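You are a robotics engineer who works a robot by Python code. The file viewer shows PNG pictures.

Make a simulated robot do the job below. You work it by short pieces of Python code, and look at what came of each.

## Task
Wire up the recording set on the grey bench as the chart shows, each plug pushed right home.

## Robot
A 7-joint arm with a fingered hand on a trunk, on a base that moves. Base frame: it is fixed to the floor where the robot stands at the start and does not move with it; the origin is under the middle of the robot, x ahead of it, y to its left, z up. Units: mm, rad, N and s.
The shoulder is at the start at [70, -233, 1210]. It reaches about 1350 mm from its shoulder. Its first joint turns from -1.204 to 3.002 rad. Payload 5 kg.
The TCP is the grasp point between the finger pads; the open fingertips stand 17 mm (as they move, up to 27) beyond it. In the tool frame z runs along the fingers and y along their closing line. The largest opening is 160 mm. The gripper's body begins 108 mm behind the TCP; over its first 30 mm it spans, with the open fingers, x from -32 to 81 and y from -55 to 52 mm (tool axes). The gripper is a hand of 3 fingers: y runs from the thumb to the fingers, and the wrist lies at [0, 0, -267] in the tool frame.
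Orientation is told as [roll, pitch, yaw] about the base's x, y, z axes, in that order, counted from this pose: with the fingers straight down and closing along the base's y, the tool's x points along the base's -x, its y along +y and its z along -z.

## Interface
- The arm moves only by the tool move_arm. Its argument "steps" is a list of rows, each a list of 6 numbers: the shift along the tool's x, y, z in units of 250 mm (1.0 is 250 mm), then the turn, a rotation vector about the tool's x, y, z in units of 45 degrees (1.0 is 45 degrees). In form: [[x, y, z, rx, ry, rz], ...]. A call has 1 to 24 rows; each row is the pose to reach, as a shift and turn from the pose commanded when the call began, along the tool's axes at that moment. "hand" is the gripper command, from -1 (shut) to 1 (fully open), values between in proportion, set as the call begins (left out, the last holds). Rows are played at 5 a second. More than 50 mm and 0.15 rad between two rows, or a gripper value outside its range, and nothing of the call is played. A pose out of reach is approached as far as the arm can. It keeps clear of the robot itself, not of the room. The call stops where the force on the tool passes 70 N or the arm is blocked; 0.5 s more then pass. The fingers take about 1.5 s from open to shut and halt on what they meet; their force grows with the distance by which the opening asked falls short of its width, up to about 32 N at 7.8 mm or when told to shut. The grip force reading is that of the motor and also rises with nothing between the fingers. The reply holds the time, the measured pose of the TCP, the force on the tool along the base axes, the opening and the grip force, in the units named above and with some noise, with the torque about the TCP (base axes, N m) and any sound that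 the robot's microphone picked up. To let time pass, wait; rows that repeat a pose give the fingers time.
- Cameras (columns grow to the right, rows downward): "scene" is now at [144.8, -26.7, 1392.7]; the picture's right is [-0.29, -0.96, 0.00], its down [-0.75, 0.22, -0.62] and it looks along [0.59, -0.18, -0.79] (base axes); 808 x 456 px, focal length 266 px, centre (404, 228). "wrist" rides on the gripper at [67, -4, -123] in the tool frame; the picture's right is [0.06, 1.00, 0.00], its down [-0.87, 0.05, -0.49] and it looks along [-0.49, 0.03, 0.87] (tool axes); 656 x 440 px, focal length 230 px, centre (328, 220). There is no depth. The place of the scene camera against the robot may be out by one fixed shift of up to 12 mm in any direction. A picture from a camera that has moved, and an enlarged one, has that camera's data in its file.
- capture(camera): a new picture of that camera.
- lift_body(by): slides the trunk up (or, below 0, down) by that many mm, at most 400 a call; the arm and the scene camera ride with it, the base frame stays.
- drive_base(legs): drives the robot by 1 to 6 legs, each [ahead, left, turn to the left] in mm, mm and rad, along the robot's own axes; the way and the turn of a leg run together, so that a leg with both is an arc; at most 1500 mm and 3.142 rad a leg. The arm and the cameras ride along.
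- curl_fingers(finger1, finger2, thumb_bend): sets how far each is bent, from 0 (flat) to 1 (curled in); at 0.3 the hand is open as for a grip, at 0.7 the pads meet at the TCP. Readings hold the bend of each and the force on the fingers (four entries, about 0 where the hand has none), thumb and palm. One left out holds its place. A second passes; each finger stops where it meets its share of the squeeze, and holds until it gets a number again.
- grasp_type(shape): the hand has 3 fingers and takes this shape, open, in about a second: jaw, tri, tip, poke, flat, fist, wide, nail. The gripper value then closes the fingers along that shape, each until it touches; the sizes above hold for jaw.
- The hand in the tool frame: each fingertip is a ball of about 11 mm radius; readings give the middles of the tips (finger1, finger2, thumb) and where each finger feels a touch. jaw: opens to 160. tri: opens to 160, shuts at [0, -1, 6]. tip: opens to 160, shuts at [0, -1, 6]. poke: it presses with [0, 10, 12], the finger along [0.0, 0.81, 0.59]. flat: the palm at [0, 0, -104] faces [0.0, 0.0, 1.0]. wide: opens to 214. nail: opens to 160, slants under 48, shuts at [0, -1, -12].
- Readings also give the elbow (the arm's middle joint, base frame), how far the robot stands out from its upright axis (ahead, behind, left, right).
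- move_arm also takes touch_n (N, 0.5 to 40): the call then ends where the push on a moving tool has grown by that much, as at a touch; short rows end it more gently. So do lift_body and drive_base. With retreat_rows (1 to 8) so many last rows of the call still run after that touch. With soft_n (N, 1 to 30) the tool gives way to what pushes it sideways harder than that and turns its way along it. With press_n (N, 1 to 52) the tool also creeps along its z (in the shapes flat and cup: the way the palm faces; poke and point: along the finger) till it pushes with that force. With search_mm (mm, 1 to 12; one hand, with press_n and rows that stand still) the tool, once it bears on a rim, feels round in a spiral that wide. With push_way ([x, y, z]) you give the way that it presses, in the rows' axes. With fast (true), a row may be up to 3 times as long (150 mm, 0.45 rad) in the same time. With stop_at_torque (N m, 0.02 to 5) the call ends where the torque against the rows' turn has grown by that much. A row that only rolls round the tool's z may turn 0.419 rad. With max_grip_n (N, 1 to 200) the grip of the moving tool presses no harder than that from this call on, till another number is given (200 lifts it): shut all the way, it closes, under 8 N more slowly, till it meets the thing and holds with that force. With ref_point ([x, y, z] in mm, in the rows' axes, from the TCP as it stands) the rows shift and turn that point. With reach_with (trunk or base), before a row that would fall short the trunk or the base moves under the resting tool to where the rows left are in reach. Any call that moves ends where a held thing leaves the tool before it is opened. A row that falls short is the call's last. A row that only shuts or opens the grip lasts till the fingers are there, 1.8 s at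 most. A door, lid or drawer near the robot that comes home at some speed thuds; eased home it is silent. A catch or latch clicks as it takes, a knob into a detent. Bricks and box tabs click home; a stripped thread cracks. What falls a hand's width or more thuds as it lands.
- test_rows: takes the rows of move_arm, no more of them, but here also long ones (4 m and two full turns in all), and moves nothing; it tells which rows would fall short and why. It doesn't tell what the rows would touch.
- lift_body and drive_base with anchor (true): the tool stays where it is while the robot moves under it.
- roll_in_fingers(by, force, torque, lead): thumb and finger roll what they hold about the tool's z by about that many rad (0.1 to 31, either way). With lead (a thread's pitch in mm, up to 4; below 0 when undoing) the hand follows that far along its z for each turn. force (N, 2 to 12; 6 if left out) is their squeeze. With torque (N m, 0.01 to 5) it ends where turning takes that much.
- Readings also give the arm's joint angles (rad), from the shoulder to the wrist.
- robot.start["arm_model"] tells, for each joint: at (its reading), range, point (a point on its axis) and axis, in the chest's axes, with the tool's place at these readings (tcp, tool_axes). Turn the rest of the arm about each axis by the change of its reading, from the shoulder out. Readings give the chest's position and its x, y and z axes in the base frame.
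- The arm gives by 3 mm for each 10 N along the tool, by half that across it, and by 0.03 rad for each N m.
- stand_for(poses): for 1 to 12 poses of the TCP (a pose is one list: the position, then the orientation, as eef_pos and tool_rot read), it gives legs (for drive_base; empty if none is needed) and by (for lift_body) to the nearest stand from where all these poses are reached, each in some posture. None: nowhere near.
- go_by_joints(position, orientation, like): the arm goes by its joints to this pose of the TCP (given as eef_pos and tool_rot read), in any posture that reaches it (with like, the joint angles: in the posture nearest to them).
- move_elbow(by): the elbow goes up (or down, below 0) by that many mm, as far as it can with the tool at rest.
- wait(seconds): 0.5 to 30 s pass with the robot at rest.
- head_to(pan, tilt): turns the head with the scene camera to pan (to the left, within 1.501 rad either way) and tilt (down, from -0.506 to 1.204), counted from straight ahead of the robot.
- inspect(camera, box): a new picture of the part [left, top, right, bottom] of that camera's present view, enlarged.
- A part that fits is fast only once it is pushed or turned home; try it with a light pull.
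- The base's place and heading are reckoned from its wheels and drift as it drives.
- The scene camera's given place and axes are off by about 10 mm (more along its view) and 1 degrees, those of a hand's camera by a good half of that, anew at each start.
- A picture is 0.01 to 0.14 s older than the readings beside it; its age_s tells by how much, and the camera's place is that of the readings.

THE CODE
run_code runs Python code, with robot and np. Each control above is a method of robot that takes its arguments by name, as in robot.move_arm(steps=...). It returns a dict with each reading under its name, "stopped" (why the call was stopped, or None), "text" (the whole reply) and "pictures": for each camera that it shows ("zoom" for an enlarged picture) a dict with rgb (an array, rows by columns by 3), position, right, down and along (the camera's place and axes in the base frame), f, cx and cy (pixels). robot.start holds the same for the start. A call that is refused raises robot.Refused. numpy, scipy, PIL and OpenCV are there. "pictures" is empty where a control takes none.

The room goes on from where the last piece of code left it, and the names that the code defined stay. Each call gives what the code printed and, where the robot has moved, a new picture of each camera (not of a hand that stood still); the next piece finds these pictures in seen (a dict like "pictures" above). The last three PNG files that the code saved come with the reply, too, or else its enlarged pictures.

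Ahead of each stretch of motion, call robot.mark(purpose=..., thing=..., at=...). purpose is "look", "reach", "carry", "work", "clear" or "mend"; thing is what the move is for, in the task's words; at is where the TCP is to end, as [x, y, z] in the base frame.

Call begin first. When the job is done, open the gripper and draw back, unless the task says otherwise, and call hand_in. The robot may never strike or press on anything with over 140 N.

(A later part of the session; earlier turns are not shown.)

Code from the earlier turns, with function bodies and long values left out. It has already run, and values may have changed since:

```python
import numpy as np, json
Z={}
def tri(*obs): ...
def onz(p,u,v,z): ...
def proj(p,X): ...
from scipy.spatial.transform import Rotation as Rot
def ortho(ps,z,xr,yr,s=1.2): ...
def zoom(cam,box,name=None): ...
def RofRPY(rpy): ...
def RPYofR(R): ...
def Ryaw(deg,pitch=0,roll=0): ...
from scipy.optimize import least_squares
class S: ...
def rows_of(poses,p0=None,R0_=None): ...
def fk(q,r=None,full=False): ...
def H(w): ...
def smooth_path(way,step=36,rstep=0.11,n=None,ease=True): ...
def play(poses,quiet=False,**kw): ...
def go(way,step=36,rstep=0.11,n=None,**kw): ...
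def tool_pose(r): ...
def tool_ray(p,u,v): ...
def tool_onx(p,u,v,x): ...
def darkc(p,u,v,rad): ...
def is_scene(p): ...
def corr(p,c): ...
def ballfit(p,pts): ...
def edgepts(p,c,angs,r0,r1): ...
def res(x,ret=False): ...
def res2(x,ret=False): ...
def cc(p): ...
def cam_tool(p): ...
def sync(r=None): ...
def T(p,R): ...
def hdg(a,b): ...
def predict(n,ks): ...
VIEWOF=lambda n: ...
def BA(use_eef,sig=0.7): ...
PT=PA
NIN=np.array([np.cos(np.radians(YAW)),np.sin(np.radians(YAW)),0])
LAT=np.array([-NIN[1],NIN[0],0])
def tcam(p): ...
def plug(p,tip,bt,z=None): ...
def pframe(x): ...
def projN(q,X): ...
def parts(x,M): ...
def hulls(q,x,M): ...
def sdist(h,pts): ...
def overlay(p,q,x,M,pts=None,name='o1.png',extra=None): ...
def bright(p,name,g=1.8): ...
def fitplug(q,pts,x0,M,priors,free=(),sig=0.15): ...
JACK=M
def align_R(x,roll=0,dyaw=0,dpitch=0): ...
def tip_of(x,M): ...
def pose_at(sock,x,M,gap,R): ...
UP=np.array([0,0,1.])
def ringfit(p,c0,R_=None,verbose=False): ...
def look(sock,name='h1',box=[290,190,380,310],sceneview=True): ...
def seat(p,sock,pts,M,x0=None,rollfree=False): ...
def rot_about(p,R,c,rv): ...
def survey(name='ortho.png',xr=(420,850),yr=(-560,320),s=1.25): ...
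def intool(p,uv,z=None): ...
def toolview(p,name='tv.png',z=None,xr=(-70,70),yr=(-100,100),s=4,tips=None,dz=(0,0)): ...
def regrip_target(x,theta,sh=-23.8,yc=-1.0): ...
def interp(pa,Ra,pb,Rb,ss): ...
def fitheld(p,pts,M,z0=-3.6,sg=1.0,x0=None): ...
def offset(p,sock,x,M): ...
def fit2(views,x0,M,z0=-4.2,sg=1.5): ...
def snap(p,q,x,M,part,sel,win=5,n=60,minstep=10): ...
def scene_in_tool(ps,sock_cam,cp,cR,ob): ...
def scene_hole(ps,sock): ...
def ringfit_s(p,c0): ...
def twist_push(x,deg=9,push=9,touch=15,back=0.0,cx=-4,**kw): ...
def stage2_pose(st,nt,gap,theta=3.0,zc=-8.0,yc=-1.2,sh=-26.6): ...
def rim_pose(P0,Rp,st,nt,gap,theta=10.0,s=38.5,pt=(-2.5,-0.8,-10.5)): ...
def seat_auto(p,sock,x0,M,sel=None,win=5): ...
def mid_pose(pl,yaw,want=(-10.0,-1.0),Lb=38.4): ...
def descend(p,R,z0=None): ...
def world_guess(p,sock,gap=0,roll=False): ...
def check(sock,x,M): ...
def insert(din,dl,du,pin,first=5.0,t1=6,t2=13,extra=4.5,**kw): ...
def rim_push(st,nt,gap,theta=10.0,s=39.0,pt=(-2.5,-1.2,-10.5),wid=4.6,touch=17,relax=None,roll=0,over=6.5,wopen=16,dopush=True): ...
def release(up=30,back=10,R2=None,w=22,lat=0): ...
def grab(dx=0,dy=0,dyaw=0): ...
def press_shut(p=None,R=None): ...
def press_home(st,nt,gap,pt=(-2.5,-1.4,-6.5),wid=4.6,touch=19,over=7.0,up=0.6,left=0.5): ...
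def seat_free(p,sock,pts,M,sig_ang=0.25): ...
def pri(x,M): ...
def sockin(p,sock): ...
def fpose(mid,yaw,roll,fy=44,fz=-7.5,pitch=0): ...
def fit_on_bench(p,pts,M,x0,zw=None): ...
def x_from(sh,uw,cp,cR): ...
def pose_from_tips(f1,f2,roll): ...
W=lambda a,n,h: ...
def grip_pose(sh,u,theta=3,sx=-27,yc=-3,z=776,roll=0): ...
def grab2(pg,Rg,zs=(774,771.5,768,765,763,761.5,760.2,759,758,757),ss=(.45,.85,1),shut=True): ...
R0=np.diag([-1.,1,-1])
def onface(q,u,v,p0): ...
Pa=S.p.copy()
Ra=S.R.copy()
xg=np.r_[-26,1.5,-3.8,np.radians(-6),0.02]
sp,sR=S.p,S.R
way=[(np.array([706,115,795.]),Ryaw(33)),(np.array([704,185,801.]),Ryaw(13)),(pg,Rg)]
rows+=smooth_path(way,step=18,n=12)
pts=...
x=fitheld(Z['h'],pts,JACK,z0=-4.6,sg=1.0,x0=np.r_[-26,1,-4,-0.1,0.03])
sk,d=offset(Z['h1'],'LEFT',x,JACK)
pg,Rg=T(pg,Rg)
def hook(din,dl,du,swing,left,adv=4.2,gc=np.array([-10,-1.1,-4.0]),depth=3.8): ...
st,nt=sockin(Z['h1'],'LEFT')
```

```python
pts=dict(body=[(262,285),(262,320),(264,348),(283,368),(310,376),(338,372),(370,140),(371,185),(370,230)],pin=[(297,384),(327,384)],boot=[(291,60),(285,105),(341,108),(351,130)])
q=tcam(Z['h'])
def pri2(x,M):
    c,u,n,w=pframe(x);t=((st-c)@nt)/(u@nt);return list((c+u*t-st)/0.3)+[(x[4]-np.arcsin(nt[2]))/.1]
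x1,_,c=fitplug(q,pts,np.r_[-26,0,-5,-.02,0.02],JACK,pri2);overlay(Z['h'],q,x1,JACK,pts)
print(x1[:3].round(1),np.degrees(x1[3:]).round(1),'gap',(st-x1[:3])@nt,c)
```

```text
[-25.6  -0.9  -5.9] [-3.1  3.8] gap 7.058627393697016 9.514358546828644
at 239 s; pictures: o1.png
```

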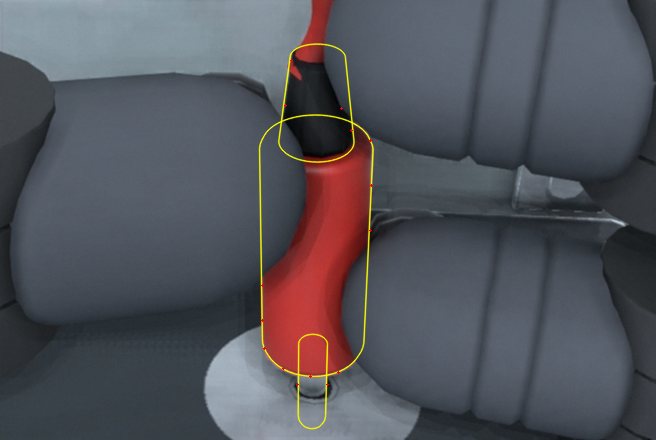

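```python
def push(gap,left,up,swing,gc=np.array([-10,-1.5,-5.0]),over=4.5,touch=13,**kw):
    Rp=S.R.copy();G0=S.p+Rp@gc;rows=[]
    robot.mark(purpose='work',thing=S.thing,at=[float(v) for v in S.p+NIN*gap+LAT*left])
    for s in [0.6,1.4]+list(np.arange(2.5,gap+over+.01,1.2)):
        k=min(1,s/2.5);k2=np.clip((s-gap+2)/6,0,1)
        Rk=Rot.from_rotvec(UP*np.radians(swing*k)).as_matrix()@Rp
        rows.append((G0+NIN*s+LAT*left*(k-0.2*k2)+UP*up*k-Rk@gc,Rk))
    return play(rows,touch_n=touch,**kw)
r=push(7.0,2.2,0.7,3.5,hand=-1,max_grip_n=18)
zoom('wrist',[305,190,365,275],'h');bright(Z['h'],'h.png',1.5);look('LEFT')
st,nt=sockin(Z['h1'],'LEFT');print(st,np.degrees([np.arctan2(-nt[1],-nt[0]),np.arcsin(nt[2])]))
```

```text
stopped: None
t=241.3; eef_pos=[743.5, 247.6, 797.3]; tool_rot=[0.004, -0.041, 0.121]; wrist_force=[-12.0, -3.4, 2.1]; ft_torque=[0.04, -0.04, -0.2]; width=0.0; gripper_force=17.7; finger forces=[2.2, 7.1, 0.0, 0.0, 20.7, 0.0]; fingertips=[[14.9, 8.2, -9.6], [-14.9, 9.7, -12.1], [0.1, -15.9, -12.8]]; joint angles=[1.773, -0.099, -1.976, 1.436, -1.166, 0.211, 1.428]; elbow=[617.8, -142.6, 1305.8]
cmd [746.6 248.6 798.2] [ 0.42 -2.47  7.58] meas-cmd [-3.1 -1.  -0.9] [-0.21  0.1  -0.66]
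EXTRA ['touch: [[12.6, 0.3, -5.6], [-12.0, 2.0, -4.0], [-2.8, -7.2, -5.5]]', "joints allow a turn about the tool's z of: [1.571, -4.712]", 'heard: snap']
ring pts 41 inliers 40 rms 0.028
[-24.89669971  -3.09331818  -5.21923276] [3.40559838 2.36053817]
at 241 s; pictures: scene, wrist, h.png, h1.png, h1s.png
```

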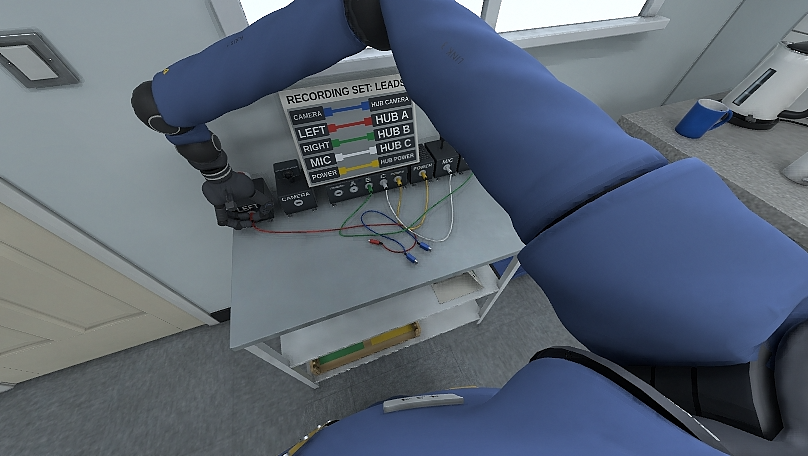

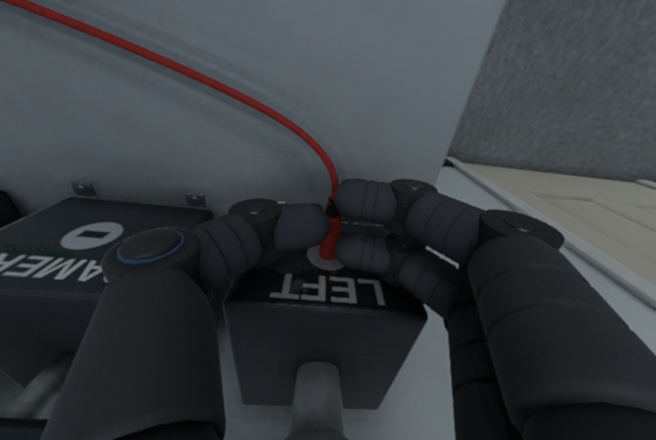

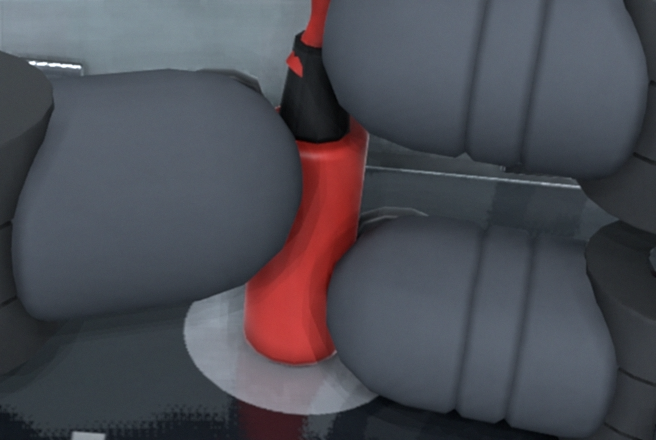

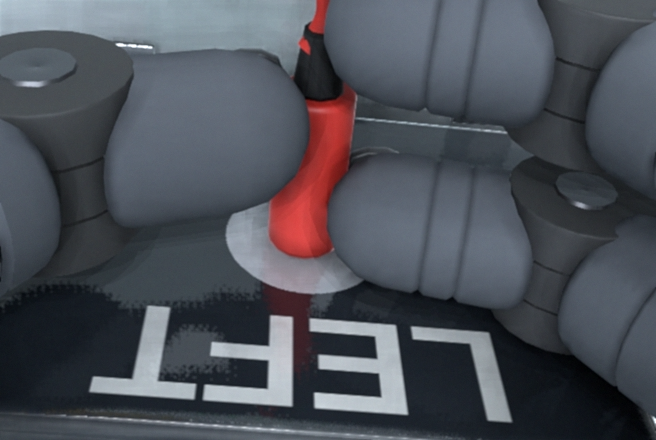

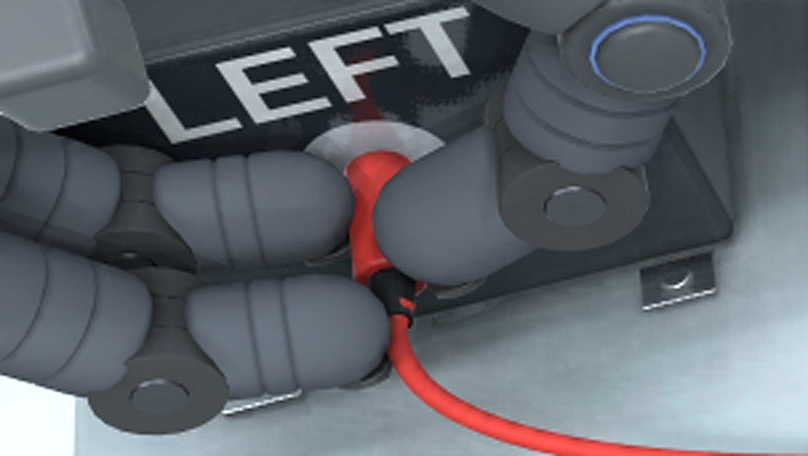

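```python
pts=dict(body=[(247,285),(245,320),(255,345),(275,359),(300,364),(322,360),(367,138),(364,175),(359,222)],boot=[(297,38),(284,90),(339,105),(349,122)])
q=tcam(Z['h']);x1,_,c=fitplug(q,pts,x1,JACK,pri2);overlay(Z['h'],q,x1,JACK,pts)
print(x1[:3].round(1),np.degrees(x1[3:]).round(1),'gap',(st-x1[:3])@nt,c)
zoom('scene',[398,236,438,268],'b1');bright(Z['b1'],'b1.png',1.25)
zoom('scene',[335,200,455,268],'sv');bright(Z['sv'],'sv.png',1.25)
```

```text
[-24.2  -3.   -5.2] [-0.1  6. ] gap 0.7214435626620468 8.223642155889614
at 241 s; pictures: o1.png, b1.png, sv.png
```

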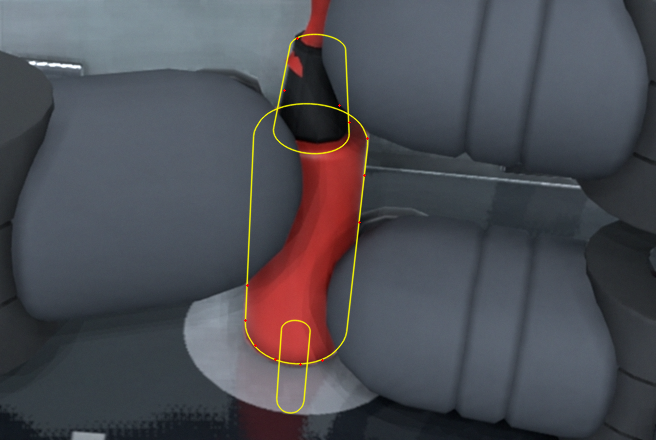

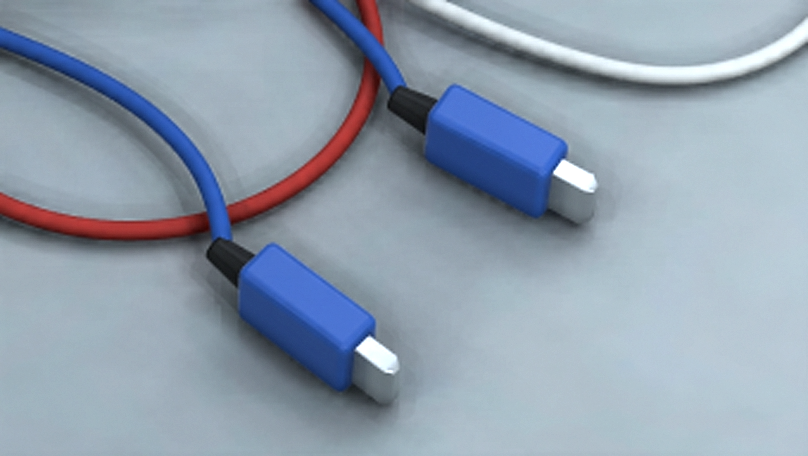

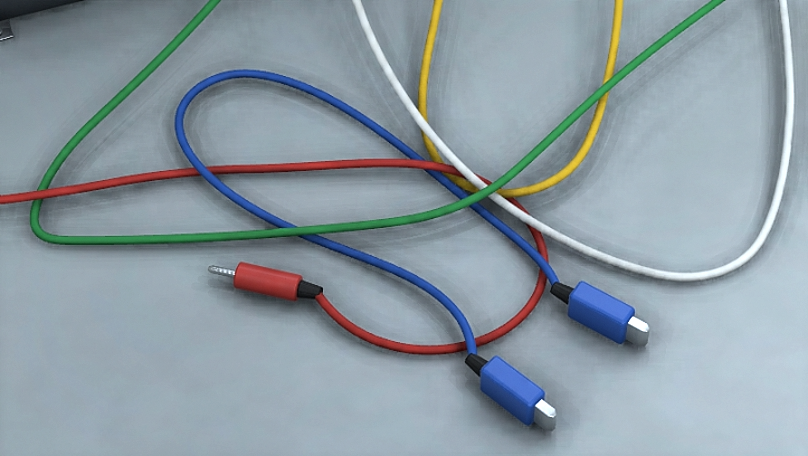

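```python
F=np.array(S.last['wrist_force']);Pm=S.p+NIN*min(0,F@NIN)*0.3-LAT*0.8;Rp=S.R.copy()
robot.mark(purpose='clear',thing=S.thing,at=[float(v) for v in Pm-NIN*3+UP*2])
r=play([(Pm-NIN*.3,Rp),(Pm-NIN*1.2,Rp),(Pm-NIN*2.6+UP*1.5,Rp)],hand=H(19),max_grip_n=200)
zoom('wrist',[305,190,365,275],'h');bright(Z['h'],'h.png',1.5);look('LEFT')
x1,st,nt=seat_auto(Z['h1'],'LEFT',world_guess(Z['h1'],'LEFT',gap=0.3),JACK,win=6)
```

```text
stopped: None
t=242.3; eef_pos=[740.9, 247.2, 799.6]; tool_rot=[0.003, -0.042, 0.129]; wrist_force=[0.5, 1.2, 0.4]; ft_torque=[0.01, 0.0, 0.0]; width=19.0; gripper_force=0.2; finger forces=[0.1, 0.0, 0.0, 0.0, 0.0, 0.0]; fingertips=[[15.3, 20.4, -12.0], [-14.9, 19.6, -11.9], [-0.1, -23.5, -14.0]]; joint angles=[1.777, -0.096, -1.97, 1.45, -1.168, 0.208, 1.428]; elbow=[616.6, -143.6, 1306.1]
cmd [740.4 247.5 799.7] [ 0.42 -2.47  7.58] meas-cmd [ 0.5 -0.3 -0.1] [-0.26  0.03 -0.2 ]
EXTRA ["joints allow a turn about the tool's z of: [1.571, -4.712]"]
ring pts 74 inliers 74 rms 0.042
shoulder [-27.8  -4.   -2.7] angles [2.9 3.3] axis [3.8 2.6] GAP -0.04 n 39 cost 8.0
at 242 s; pictures: scene, wrist, h1.png, h1s.png, o1.png
```

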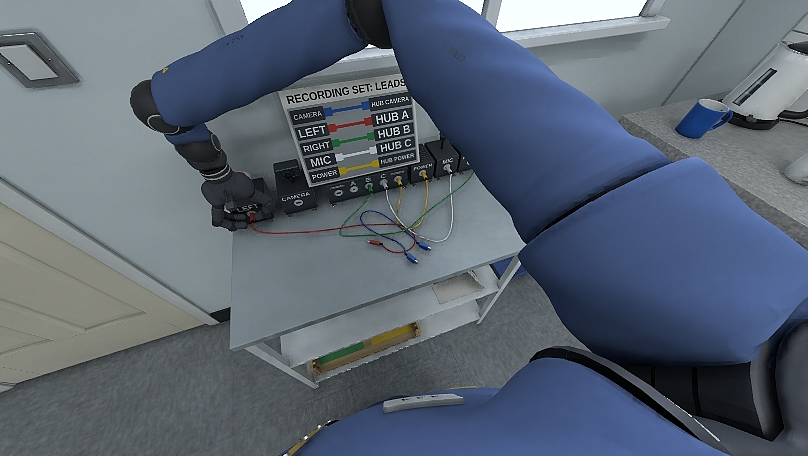

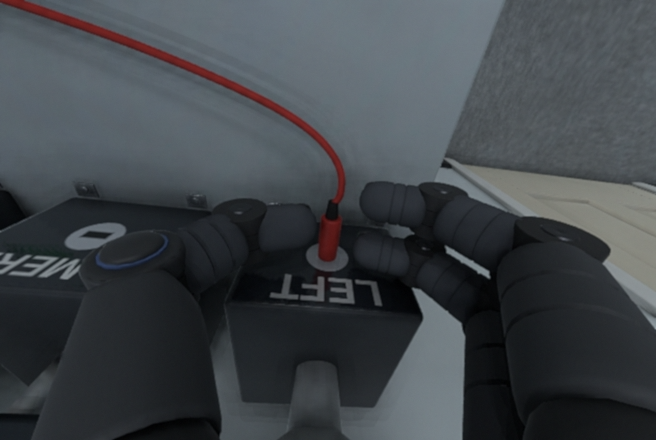

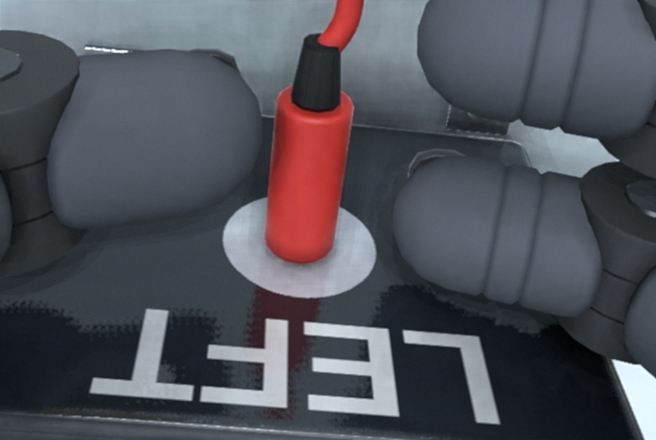

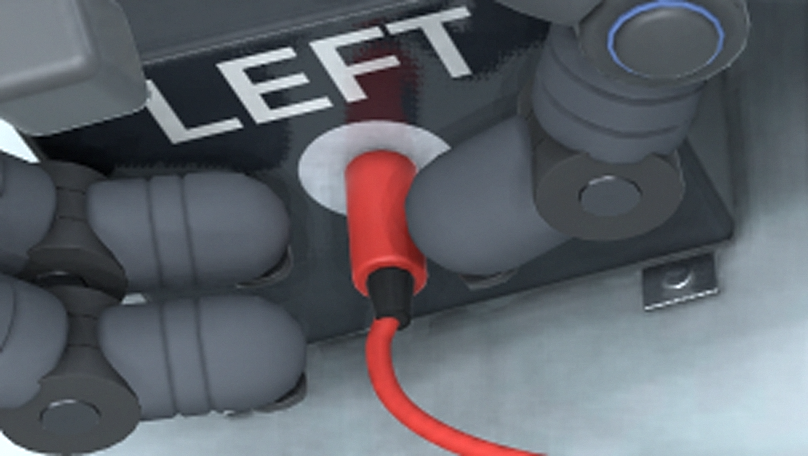

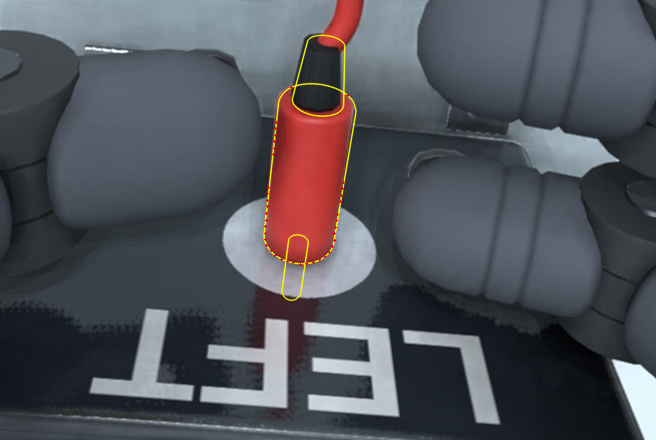

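```python
zoom('scene',[402,250,421,267],'b1');bright(Z['b1'],'b1.png',1.25)
zoom('scene',[415,239,434,254],'b2');bright(Z['b2'],'b2.png',1.25)
print(Z['b1']['rgb'].shape)
```

```text
(456, 808, 3)
at 242 s; pictures: b1.png, b2.png
```

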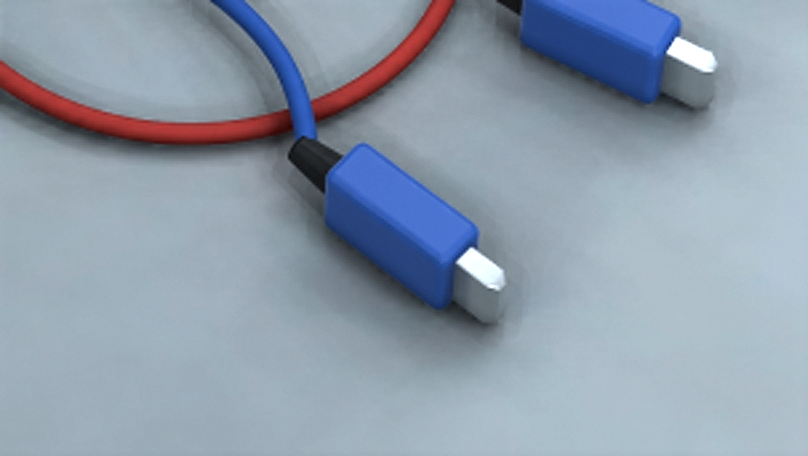

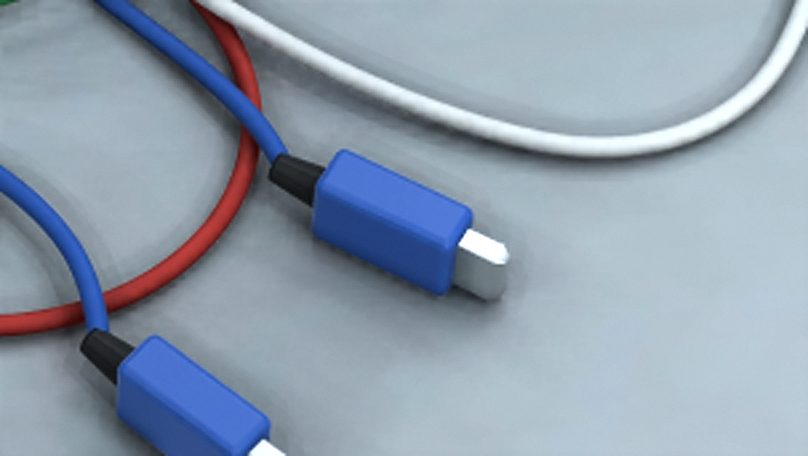

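```python
BLUE=dict(hw=9.5,hh=5.5,pw=6.0,ph=2.2,pin=11.0,L=28.4,bl=10.0,br0=3.9,br1=2.8,bev=1.2)
def wq(p):
    q=dict(cc(p));q['position']=R0.T@np.array(q['position'])
    for k in ('right','down','along'): q[k]=R0.T@np.array(q[k])
    return q
def wx(sh,hd,roll,pit=0): return np.r_[R0.T@np.array(sh),-np.radians(hd),np.radians(pit),np.radians(roll)]
obs=[(Z['b1'],dict(body=[(325,180),(324,215),(329,226),(380,268),(435,308),(448,306),(478,240),(474,224),(420,182),(368,144),(355,144),(340,160)],pin=[(456,301),(480,322),(495,322),(505,300),(505,278),(499,268),(474,247)],boot=[(289,155),(300,137),(322,146),(305,173),(322,190),(340,155)]),(497,-173),-150),
     (Z['b2'],dict(body=[(314,190),(312,226),(318,236),(375,265),(438,294),(449,290),(473,222),(468,207),(410,179),(348,149),(336,153),(324,172)],pin=[(456,287),(482,300),(497,298),(506,280),(509,256),(503,245),(472,229)],boot=[(270,175),(280,154),(302,160),(290,192),(310,204),(322,166)]),(520,-228),-140)]
ks=['hw','hh','pw','ph','pin','L']
def res(y):
    M=dict(BLUE);M.update(zip(ks,y[6:]));out=[]
    for i,(p,pts,_,_) in enumerate(obs):
        x=wx([y[3*i],y[3*i+1],760+M['hw']],y[3*i+2],90);hs=hulls(wq(p),x,M)
        out+=[sdist(hs[k],P) for k,P in pts.items()]
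    return np.concatenate(out)
y0=np.r_[497,-173,-150,520,-228,-140,[BLUE[k] for k in ks]]
s=least_squares(lambda d:res(y0+d-100),np.full(len(y0),100.),diff_step=1e-3,loss='soft_l1');y=y0+s.x-100
print(y[:6].round(1),dict(zip(ks,y[6:].round(2))),s.cost)
M=dict(BLUE);M.update(zip(ks,y[6:]));yB=y
overlay(Z['b1'],wq(Z['b1']),wx([y[0],y[1],760+M['hw']],y[2],90),M,obs[0][1],name='o1.png')
overlay(Z['b2'],wq(Z['b2']),wx([y[3],y[4],760+M['hw']],y[5],90),M,obs[1][1],name='o2.png')
```

```text
[ 495.  -174.2 -149.   525.6 -223.5 -138.1] {'hw': np.float64(8.22), 'hh': np.float64(5.45), 'pw': np.float64(6.3), 'ph': np.float64(2.34), 'pin': np.float64(9.07), 'L': np.float64(27.8)} 14.383192174227377
at 242 s; pictures: o1.png, o2.png
```

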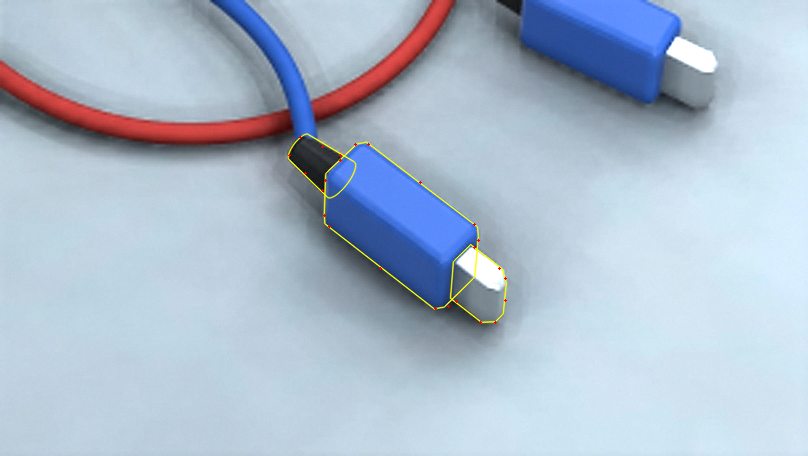

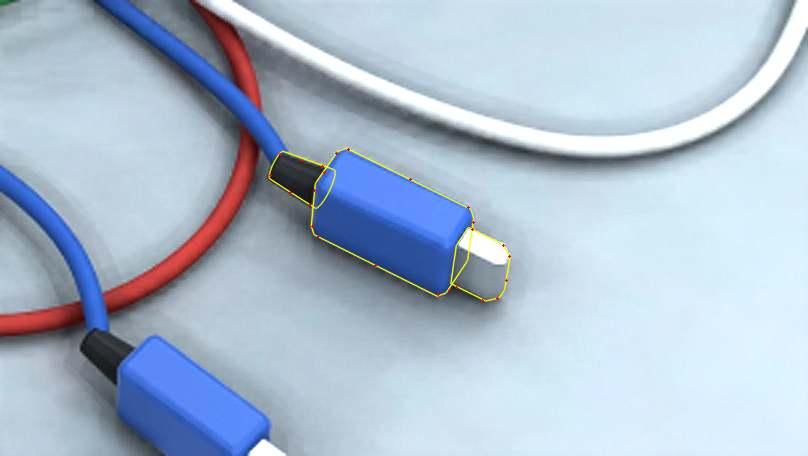

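```python
BLUE.update(hw=8.2,hh=5.45,pw=6.3,ph=2.3,pin=9.1,L=28.0)
def frame(sh,hd):
    u=np.array([np.cos(np.radians(hd)),np.sin(np.radians(hd)),0]);n=np.array([u[1],-u[0],0])
    return lambda a,s,h:np.r_[np.array(sh[:2])+u[:2]*a+n[:2]*s,760+h]
B1=frame(yB[:2],yB[2]);yawb=yB[2]+360
f2=np.array([-15,30.5,-10.5])
Rh=Ryaw(yawb);ph=B1(-14,-20,36)-Rh@f2;print(ph)
way=[(S.p-NIN*12+UP*30,Ryaw(8)),(np.array([675,170,850.]),Ryaw(55)),(np.array([600,20,850.]),Ryaw(125)),(np.array([540,-100,820.]),Ryaw(190)),(ph,Rh),(ph-UP*25+np.array([-15,25,0]),Ryaw(225))]
print(robot.test_rows(steps=rows_of(way[:3]))['text'])
print(S.last['joint angles'],[ (j['range']) for j in robot.start['arm_model']['joints']] if 'joints' in robot.start['arm_model'] else robot.start['arm_model'])
```

```text
[ 514.47595388 -150.20498909  785.5       ]
every row is in reach
fingertips at the last pose, as now bent (base frame): [[591.0, -3.0, 861.0], [574.0, 22.0, 861.0], [617.0, 34.0, 863.0]]
[1.777, -0.096, -1.97, 1.45, -1.168, 0.208, 1.428] {'at': [2.01481, -0.17925, -1.62525, 1.50954, -1.46102, 0.44052, 1.70135], 'range': [[-1.15192, 2.96706], [-0.40143, 2.56563], [-2.56563, 2.56563], [0.03491, 2.51327], [-1.46608, 1.46608], [-2.00713, 2.00713], [-3.00197, 3.00197]], 'point': [[64.6, -145.1, 0.9], [64.6, -233.0, 0.9], [214.0, -203.0, 72.7], [557.4, -95.8, 235.7], [556.2, 329.2, 209.6], [596.7, 334.4, 124.7], [597.1, 334.4, 69.7]], 'axis': [[0.0, -1.0, 0.0002], [0.4335, -0.0001, -0.9011], [0.8867, 0.1783, 0.4266], [-0.4416, 0.0537, 0.8956], [0.8934, 0.1179, 0.4335], [-0.1302, 0.9915, -0.0013], [0.008, -0.0003, -1.0]], 'slides': [False, False, False, False, False, False, False], 'tcp': [598.8, 334.3, -142.1], 'tool_axes': [[-1.0, 0.0, -0.008], [0.0, 1.0, -0.0003], [0.008, -0.0003, -1.0]]}
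at 242 s; pictures: scene, wrist
```

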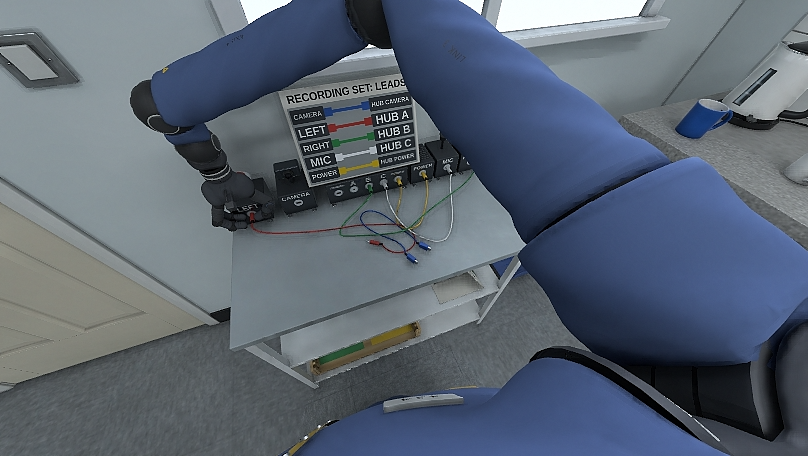

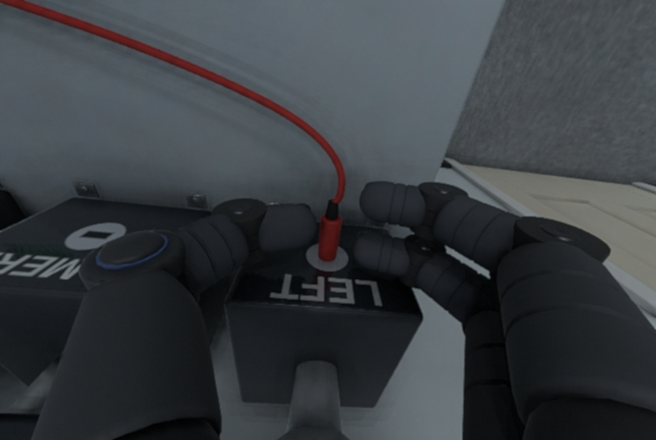

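```python
t=robot.test_rows(steps=rows_of(way));print(t['text'])
if 'every row is in reach' in t['text']:
    S.thing='blue lead plug'
    Pa,Ra=S.p.copy(),S.R.copy()
    full=[(Pa-NIN*2+UP*8,Ra),(Pa-NIN*8+UP*22,Ra)]
    S.p,S.R=full[-1]
    full+=smooth_path([(np.array([690,195,842.]),Ryaw(35)),(np.array([605,30,848.]),Ryaw(122)),(np.array([535,-115,812.]),Ryaw(192)),T(ph,Rh)],step=40,rstep=0.14)
    S.p,S.R=Pa,Ra
    print(len(full))
    robot.mark(purpose='clear',thing='red lead plug',at=[float(v) for v in full[6][0]])
    r=play(full[:7],quiet=True);print(r['stopped'])
    robot.mark(purpose='reach',thing=S.thing,at=[float(v) for v in full[-1][0]])
    r=play(full[7:],hand=H(40))
    print(sync())
    zoom('wrist',[300,150,420,270],'g1');bright(Z['g1'],'g1.png',1.5)
    zoom('scene',[385,225,450,275],'g1s');bright(Z['g1s'],'g1s.png',1.3)
```

```text
would fall short: row 4, 5, 6 (row 4: joint 5, 7 at its end (1 is at the shoulder); short by 44.0 mm and 1.676 rad; another posture of the arm reaches the last pose; with reach_with the robot looks for a place from which the rows are in reach)
fingertips at the last pose, as now bent (base frame): [[523.0, -127.0, 771.0], [502.0, -149.0, 771.0], [483.0, -108.0, 773.0]]
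at 242 s; pictures: scene, wrist
```

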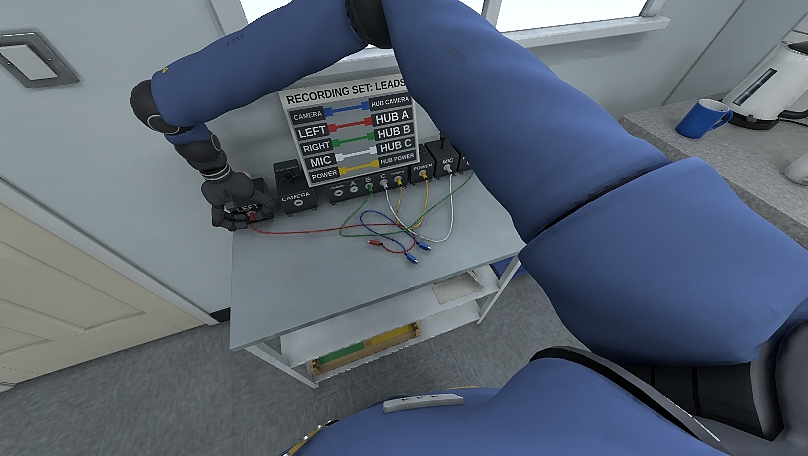

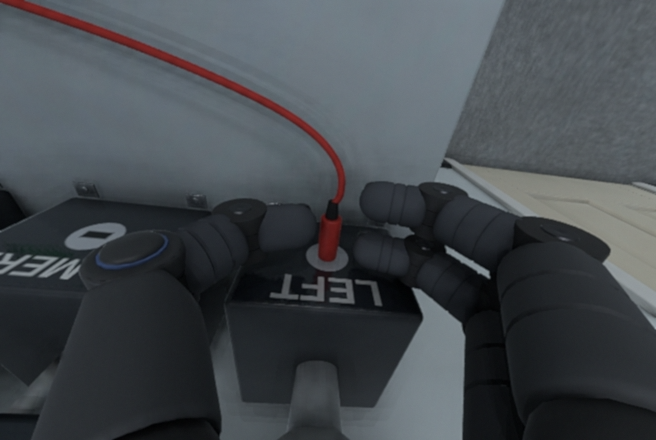

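```python
def rows_of(poses,p0=None,R0_=None):
    p0=S.p if p0 is None else p0; Rc=S.R if R0_ is None else R0_
    out=[];prev=np.zeros(3)
    for p,R in poses:
        v=Rot.from_matrix(Rc.T@R).as_rotvec();a=np.linalg.norm(v)
        if a>1e-6:
            v2=v*(1-2*np.pi/a)
            if np.linalg.norm(v2-prev)<np.linalg.norm(v-prev): v=v2
        prev=v;out.append(list(map(float,np.r_[Rc.T@(np.array(p,float)-p0)/250,v/(np.pi/4)])))
    return out
t=robot.test_rows(steps=rows_of(way));print(t['text'])
if 'every row is in reach' in t['text']:
    S.thing='blue lead plug'
    Pa,Ra=S.p.copy(),S.R.copy()
    full=[(Pa-NIN*2+UP*8,Ra),(Pa-NIN*8+UP*22,Ra)]
    S.p,S.R=full[-1]
    full+=smooth_path([(np.array([690,195,842.]),Ryaw(35)),(np.array([605,30,848.]),Ryaw(122)),(np.array([535,-115,812.]),Ryaw(192)),T(ph,Rh)],step=40,rstep=0.14)
    S.p,S.R=Pa,Ra
    print(len(full));k=max(7,len(full)-21)
    robot.mark(purpose='clear',thing='red lead plug',at=[float(v) for v in full[k-1][0]])
    r=play(full[:k],quiet=True);print(r['stopped'])
    robot.mark(purpose='reach',thing=S.thing,at=[float(v) for v in full[-1][0]])
    r=play(full[k:],hand=H(40))
    print(sync())
    zoom('wrist',[300,150,420,270],'g1');bright(Z['g1'],'g1.png',1.5)
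    zoom('scene',[385,225,450,275],'g1s');bright(Z['g1s'],'g1s.png',1.3)
```

```text
every row is in reach
fingertips at the last pose, as now bent (base frame): [[523.0, -127.0, 771.0], [502.0, -149.0, 771.0], [483.0, -108.0, 773.0]]
29
None
stopped: None
t=249.0; eef_pos=[513.9, -149.0, 785.9]; tool_rot=[-0.005, 0.0, -2.602]; wrist_force=[0.5, -0.4, 0.5]; ft_torque=[0.02, -0.02, -0.01]; width=39.0; gripper_force=0.0; finger forces=[0.0, 0.1, 0.0, 0.1, 0.0, 0.1]; fingertips=[[15.4, 31.7, -11.9], [-15.1, 31.2, -11.9], [-0.3, -31.9, -13.3]]; joint angles=[1.923, 0.59, -2.189, 2.37, -1.073, -0.08, -2.011]; elbow=[533.4, -520.1, 1355.2]
cmd [ 514.4 -150.7  786.6] [  -0.22   -0.15 -148.8 ] meas-cmd [-0.5  1.7 -0.7] [ 0.13 -0.1  -0.29]
EXTRA ["joints allow a turn about the tool's z of: [5.061, -0.873]"]
(array([ 513.2, -149.6,  784.9]), array([-2.7000e-01, -5.0000e-02, -1.4919e+02]))
at 249 s; pictures: scene, wrist, g1.png, g1s.png
```

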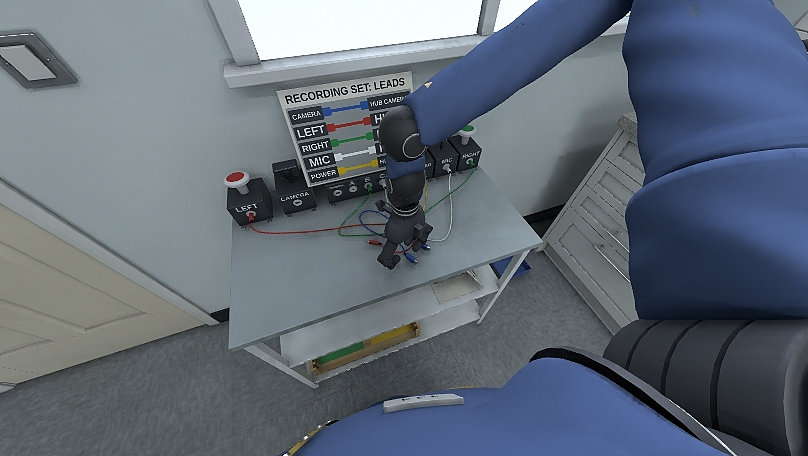

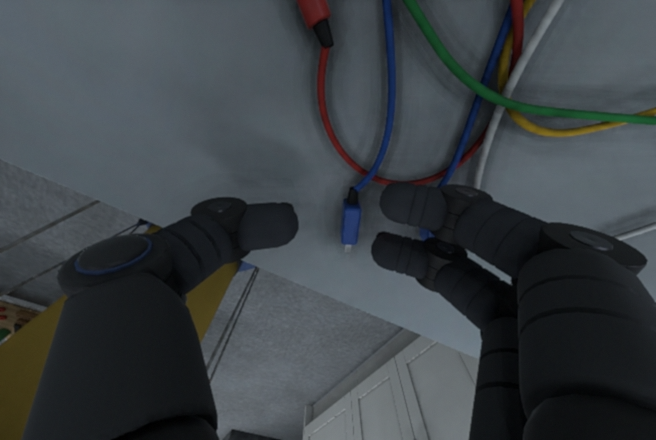

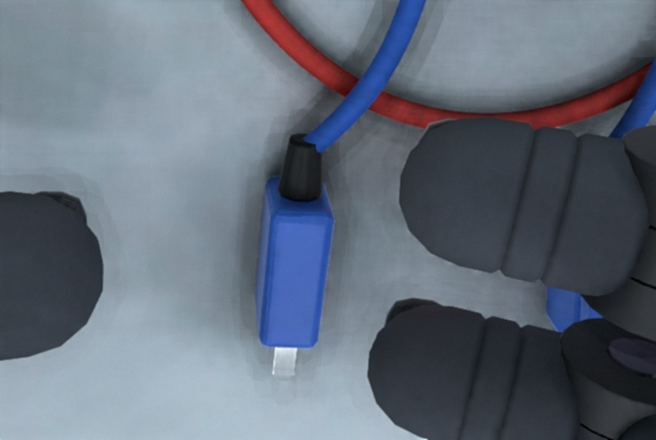

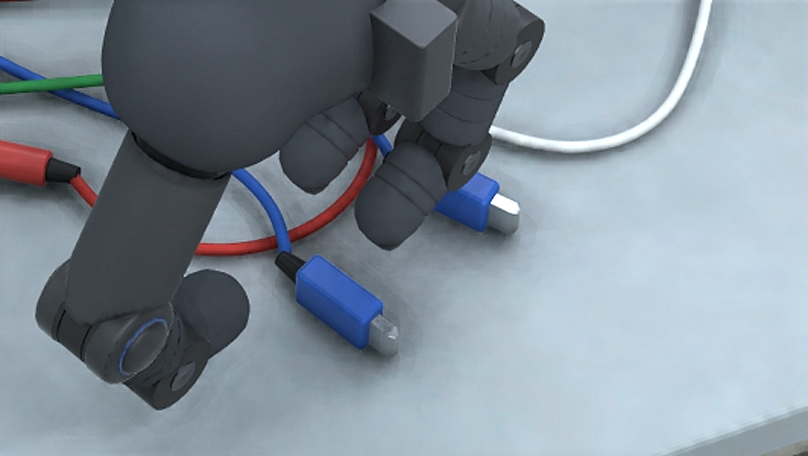

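```python
def fit_blue(p,pts,x0,standing,free=(),M=None):
    M=M or BLUE;q=tcam(p);cp,cR=cam_tool(p)
    def pri(x,M):
        c,u,n,w=pframe(x);zw=760+(M['hw'] if standing else M['hh'])
        return [((cp+cR@c)[2]-zw)/0.6,((cR@u)[2])/0.02,((cR@(w if standing else n))[2])/0.02]
    x,M2,c=fitplug(q,pts,x0,M,pri,free=free);overlay(p,q,x,M2,pts);c_,u,n,w=pframe(x)
    sh=cp+cR@c_;uw=cR@u;hd=np.degrees(np.arctan2(uw[1],uw[0]))%360
    print('shoulder',sh.round(1),'hdg',round(hd,1),'cost',round(c,1),'tool',x[:3].round(1),np.degrees(x[3:]).round(1),{k:round(M2[k],2) for k in free});return sh,hd,x,M2
pts=dict(body=[(268,180),(263,225),(256,295),(258,320),(261,342),(270,348),(308,348),(318,341),(326,280),(334,218),(330,197),(325,182)],pin=[(274,355),(273,372),(284,378),(296,374),(298,355)],boot=[(291,138),(284,165),(279,188),(321,155),(322,182),(303,134)])
shB,hdB,xB,M2=fit_blue(Z['g1'],pts,np.r_[-29,11,17,0,0,np.pi/2],True,free=('hw','hh','L','pin'))
B1=frame(shB,hdB);cp,cR=cam_tool(Z['g1']);uB=B1(1,0,0)-B1(0,0,0);nB=B1(0,1,0)-B1(0,0,0)
inB=lambda p:np.array([(p-shB)@uB,(p-shB)@nB,p[2]-760]).round(1)
print('tips',[inB(cp+cR@np.array(t)) for t in S.last['fingertips']])
print('red',[inB(onz(cc(Z['g1']),*p,762.2)) for p in [(258,0),(310,60),(360,97),(420,116),(490,124),(570,112),(650,78)]])
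print('blue',[inB(onz(cc(Z['g1']),*p,766.5)) for p in [(325,135),(360,100),(392,55),(412,0)]])
print('b2',inB(np.r_[yB[3:5],768]))
```

```text
shoulder [ 495.3 -173.1  767.9] hdg 211.6 cost 9.4 tool [-27.4  11.2  17. ] [-0.8  1.2 91.1] {'hw': np.float64(8.28), 'hh': np.float64(5.45), 'L': np.float64(28.04), 'pin': np.float64(8.6)}
tips [array([-42.5, -21.2,  36.7]), array([-12. , -20.3,  36.7]), array([-27.7,  42.6,  38.4])]
red [array([-59.4,   9.3,   2.2]), array([-49.9,  -0.1,   2.2]), array([-43.8,  -9.4,   2.2]), array([-40.9, -20.3,   2.2]), array([-39.9, -32.7,   2.2]), array([-42.7, -46.2,   2.2]), array([-49.3, -58.2,   2.2])]
blue [array([-38.3,  -3.5,   6.5]), array([-44.8,  -8.6,   6.5]), array([-52.6, -12.8,   6.5]), array([-61.4, -14.7,   6.5])]
b2 [  0.6 -58.7   8. ]
at 249 s; pictures: o1.png
```

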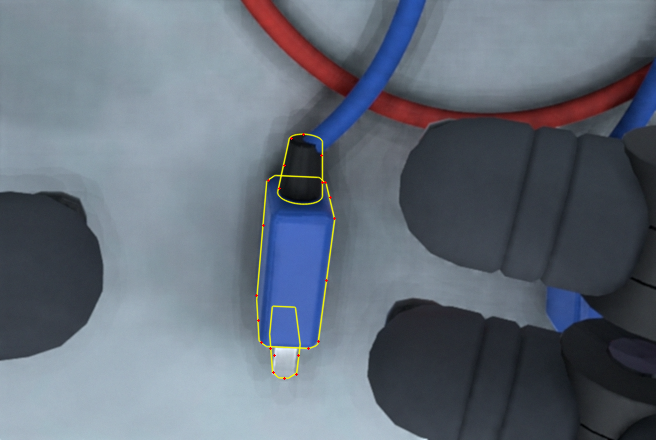

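```python
f2=np.array([-15,31.3,-11.8])
def tip_over(B,hd,a=-13.5,pit=10):
    Rp=Rot.from_rotvec(np.radians(pit)*(B(0,-1,0)-B(0,0,0))).as_matrix()@Ryaw(hd)
    assert (Rp@np.array([-1,0,0]))[2]<0
    rows=[]
    for k,(s_,h_) in zip((.5,.9,1,1,1,1,1,1),[(-20.3,28),(-20,19),(-19,15),(-16.3,14.8),(-13,16.6),(-9.7,18.6),(-6.3,20.3),(-3,21.2)]):
        R_=interp(np.zeros(3),S.cR,np.zeros(3),Rp,(k,))[0][1]
        rows.append(T(B(a,s_,h_)-R_@f2,R_))
    robot.mark(purpose='work',thing='blue lead plug, laid flat to match the slot',at=[float(v) for v in rows[-1][0]])
    return play(rows,touch_n=4)
r=tip_over(B1,hdB)
print(sync())
zoom('wrist',[285,150,405,270],'g1');bright(Z['g1'],'g1.png',1.5)
zoom('scene',[380,225,445,275],'g1s');bright(Z['g1s'],'g1s.png',1.3)
```

```text
stopped: None
t=251.4; eef_pos=[507.4, -133.0, 772.8]; tool_rot=[-0.003, 0.172, -2.586]; wrist_force=[0.5, -0.5, -0.4]; ft_torque=[-0.01, 0.03, 0.0]; width=39.0; gripper_force=0.0; finger forces=[0.1, 0.0, 0.0, 0.0, 0.1, 0.0]; fingertips=[[15.4, 31.7, -11.9], [-15.1, 31.2, -11.9], [-0.3, -31.9, -13.3]]; joint angles=[1.871, 0.616, -2.189, 2.452, -1.028, -0.328, -1.997]; elbow=[531.6, -534.1, 1329.8]
cmd [ 507.5 -134.3  773.8] [ 5.00e-02  9.89e+00 -1.48e+02] meas-cmd [-0.1  1.3 -1. ] [ 0.16  0.15 -0.13]
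EXTRA ["joints allow a turn about the tool's z of: [4.887, -0.873]"]
(array([ 507.2, -134.7,  772.5]), array([-1.0000e-01,  9.8000e+00, -1.4802e+02]))
at 251 s; pictures: scene, wrist, g1.png, g1s.png
```

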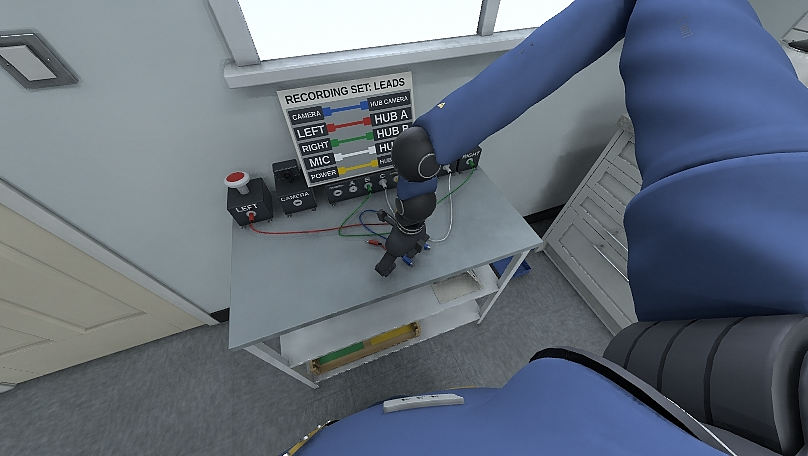

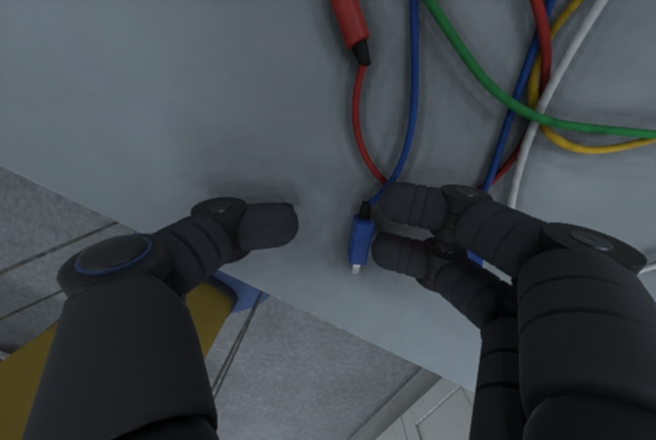

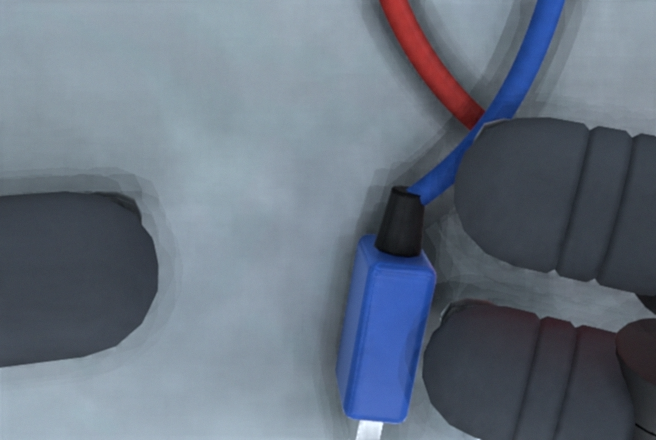

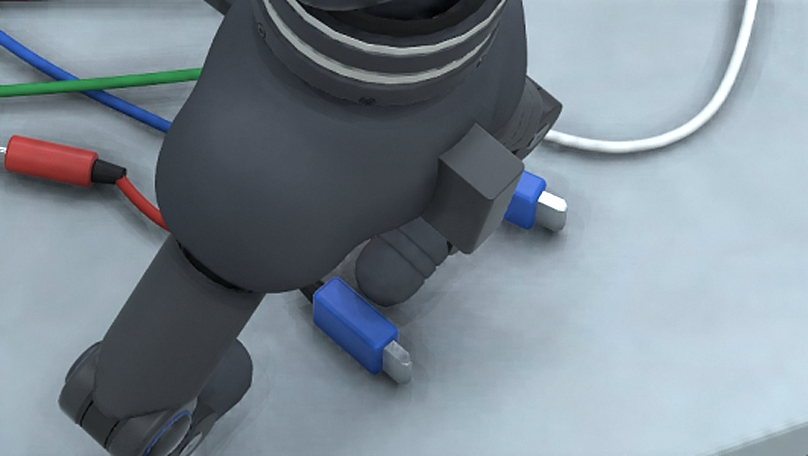

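```python
pts=dict(body=[(361,240),(349,300),(337,372),(340,395),(346,417),(360,421),(398,422),(407,414),(420,345),(435,275),(430,262)],pin=[(359,428),(382,428)],boot=[(392,190),(384,215),(376,243),(423,210),(422,240),(403,186)])
q=tcam(Z['g1']);cp,cR=cam_tool(Z['g1'])
def pri(x,M):
    c,u,n,w=pframe(x);t=abs((cR@w)[2]);zw=760+M['hw']*np.sqrt(1-t*t)+M['hh']*t
    return [((cp+cR@c)[2]-zw)/0.6,((cR@u)[2])/0.03]
x0=np.r_[cR.T@(B1(0,12,8.2)-cp),0,-0.17,np.pi/2]
x,_,c=fitplug(q,pts,x0,BLUE,pri);overlay(Z['g1'],q,x,BLUE,pts);c_,u,n,w=pframe(x)
print(inB(cp+cR@c_),'hdg',np.degrees(np.arctan2((cR@u)[1],(cR@u)[0]))%360,'pitch',np.degrees((cR@u)[2]),'tilt',np.degrees(np.arcsin((cR@w)[2])),(cR@w)@nB,c)
print('tips',[inB(cp+cR@np.array(t)) for t in S.last['fingertips']])
shB2=cp+cR@c_;hdB2=np.degrees(np.arctan2((cR@u)[1],(cR@u)[0]))%360
zoom('wrist',[335,190,405,290],'h');bright(Z['h'],'h.png',1.8)
```

```text
[-0.1 11.5  8.6] hdg 207.81198670383492 pitch -0.430765744037754 tilt -3.120367688874306 0.9963125569149982 19.75654479308037
tips [array([-43.6,  -5.1,  26.8]), array([-13.5,  -4.8,  21.6]), array([-27.4,  58.4,  25.6])]
at 251 s; pictures: o1.png, h.png
```

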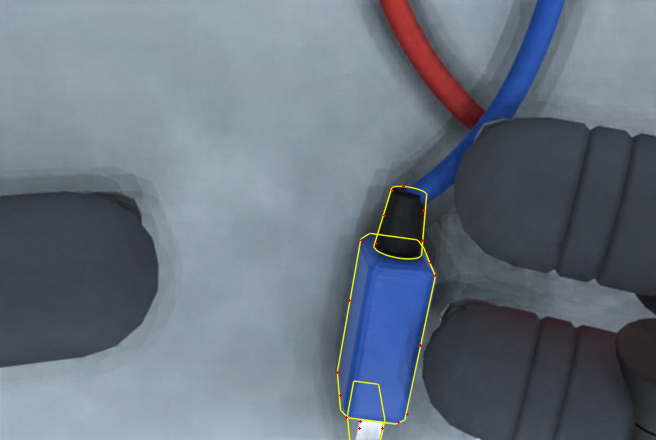

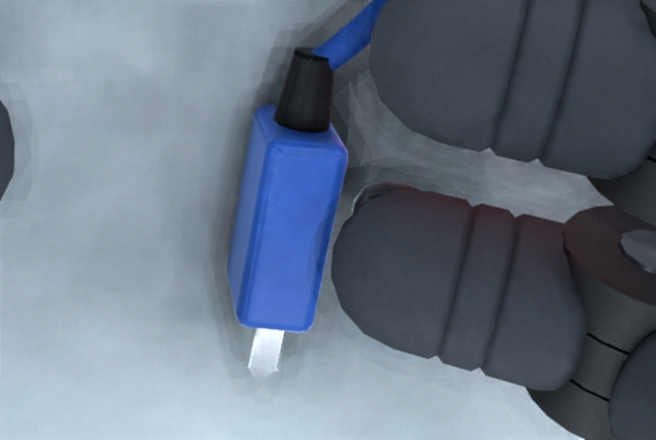

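```python
q=tcam(S.w)
for nm,p1,p2,ball in (('H66',(476.4,188.7),(455.1,242.7),(44.15,1.8)),('H40',(465,190),(446,247),(31.4,-11.8)),('H22',(441,188),(425,243),(22,-12)),('shut',(411,186),(401,243),(9,-11.5))):
    def f(v): return np.r_[proj(q,np.array([15+v[2],v[0],v[1]]))-p1,proj(q,np.array([-15+v[2],v[0],v[1]]))-p2,(v[2]-11)*1.0]
    s=least_squares(f,[55,-25,11]);v=s.x
    print(nm,v.round(1),'len',np.hypot(v[0]-ball[0],v[1]-ball[1]).round(1),'angle',np.degrees(np.arctan2(ball[1]-v[1],v[0]-ball[0])).round(0),s.cost.round(1))
zoom('scene',[398,245,424,270],'b1');bright(Z['b1'],'b1.png',1.4)
zoom('wrist',[225,185,305,260],'h');bright(Z['h'],'h.png',2.2)
```

```text
H66 [ 62.4 -17.5  11.5] len 26.6 angle 47.0 0.3
H40 [ 54.9 -21.9  11.9] len 25.6 angle 23.0 2.4
H22 [ 45.5 -18.8  11.4] len 24.4 angle 16.0 0.8
shut [ 31.7 -19.8  11.7] len 24.2 angle 20.0 5.4
at 251 s; pictures: b1.png, h.png
```

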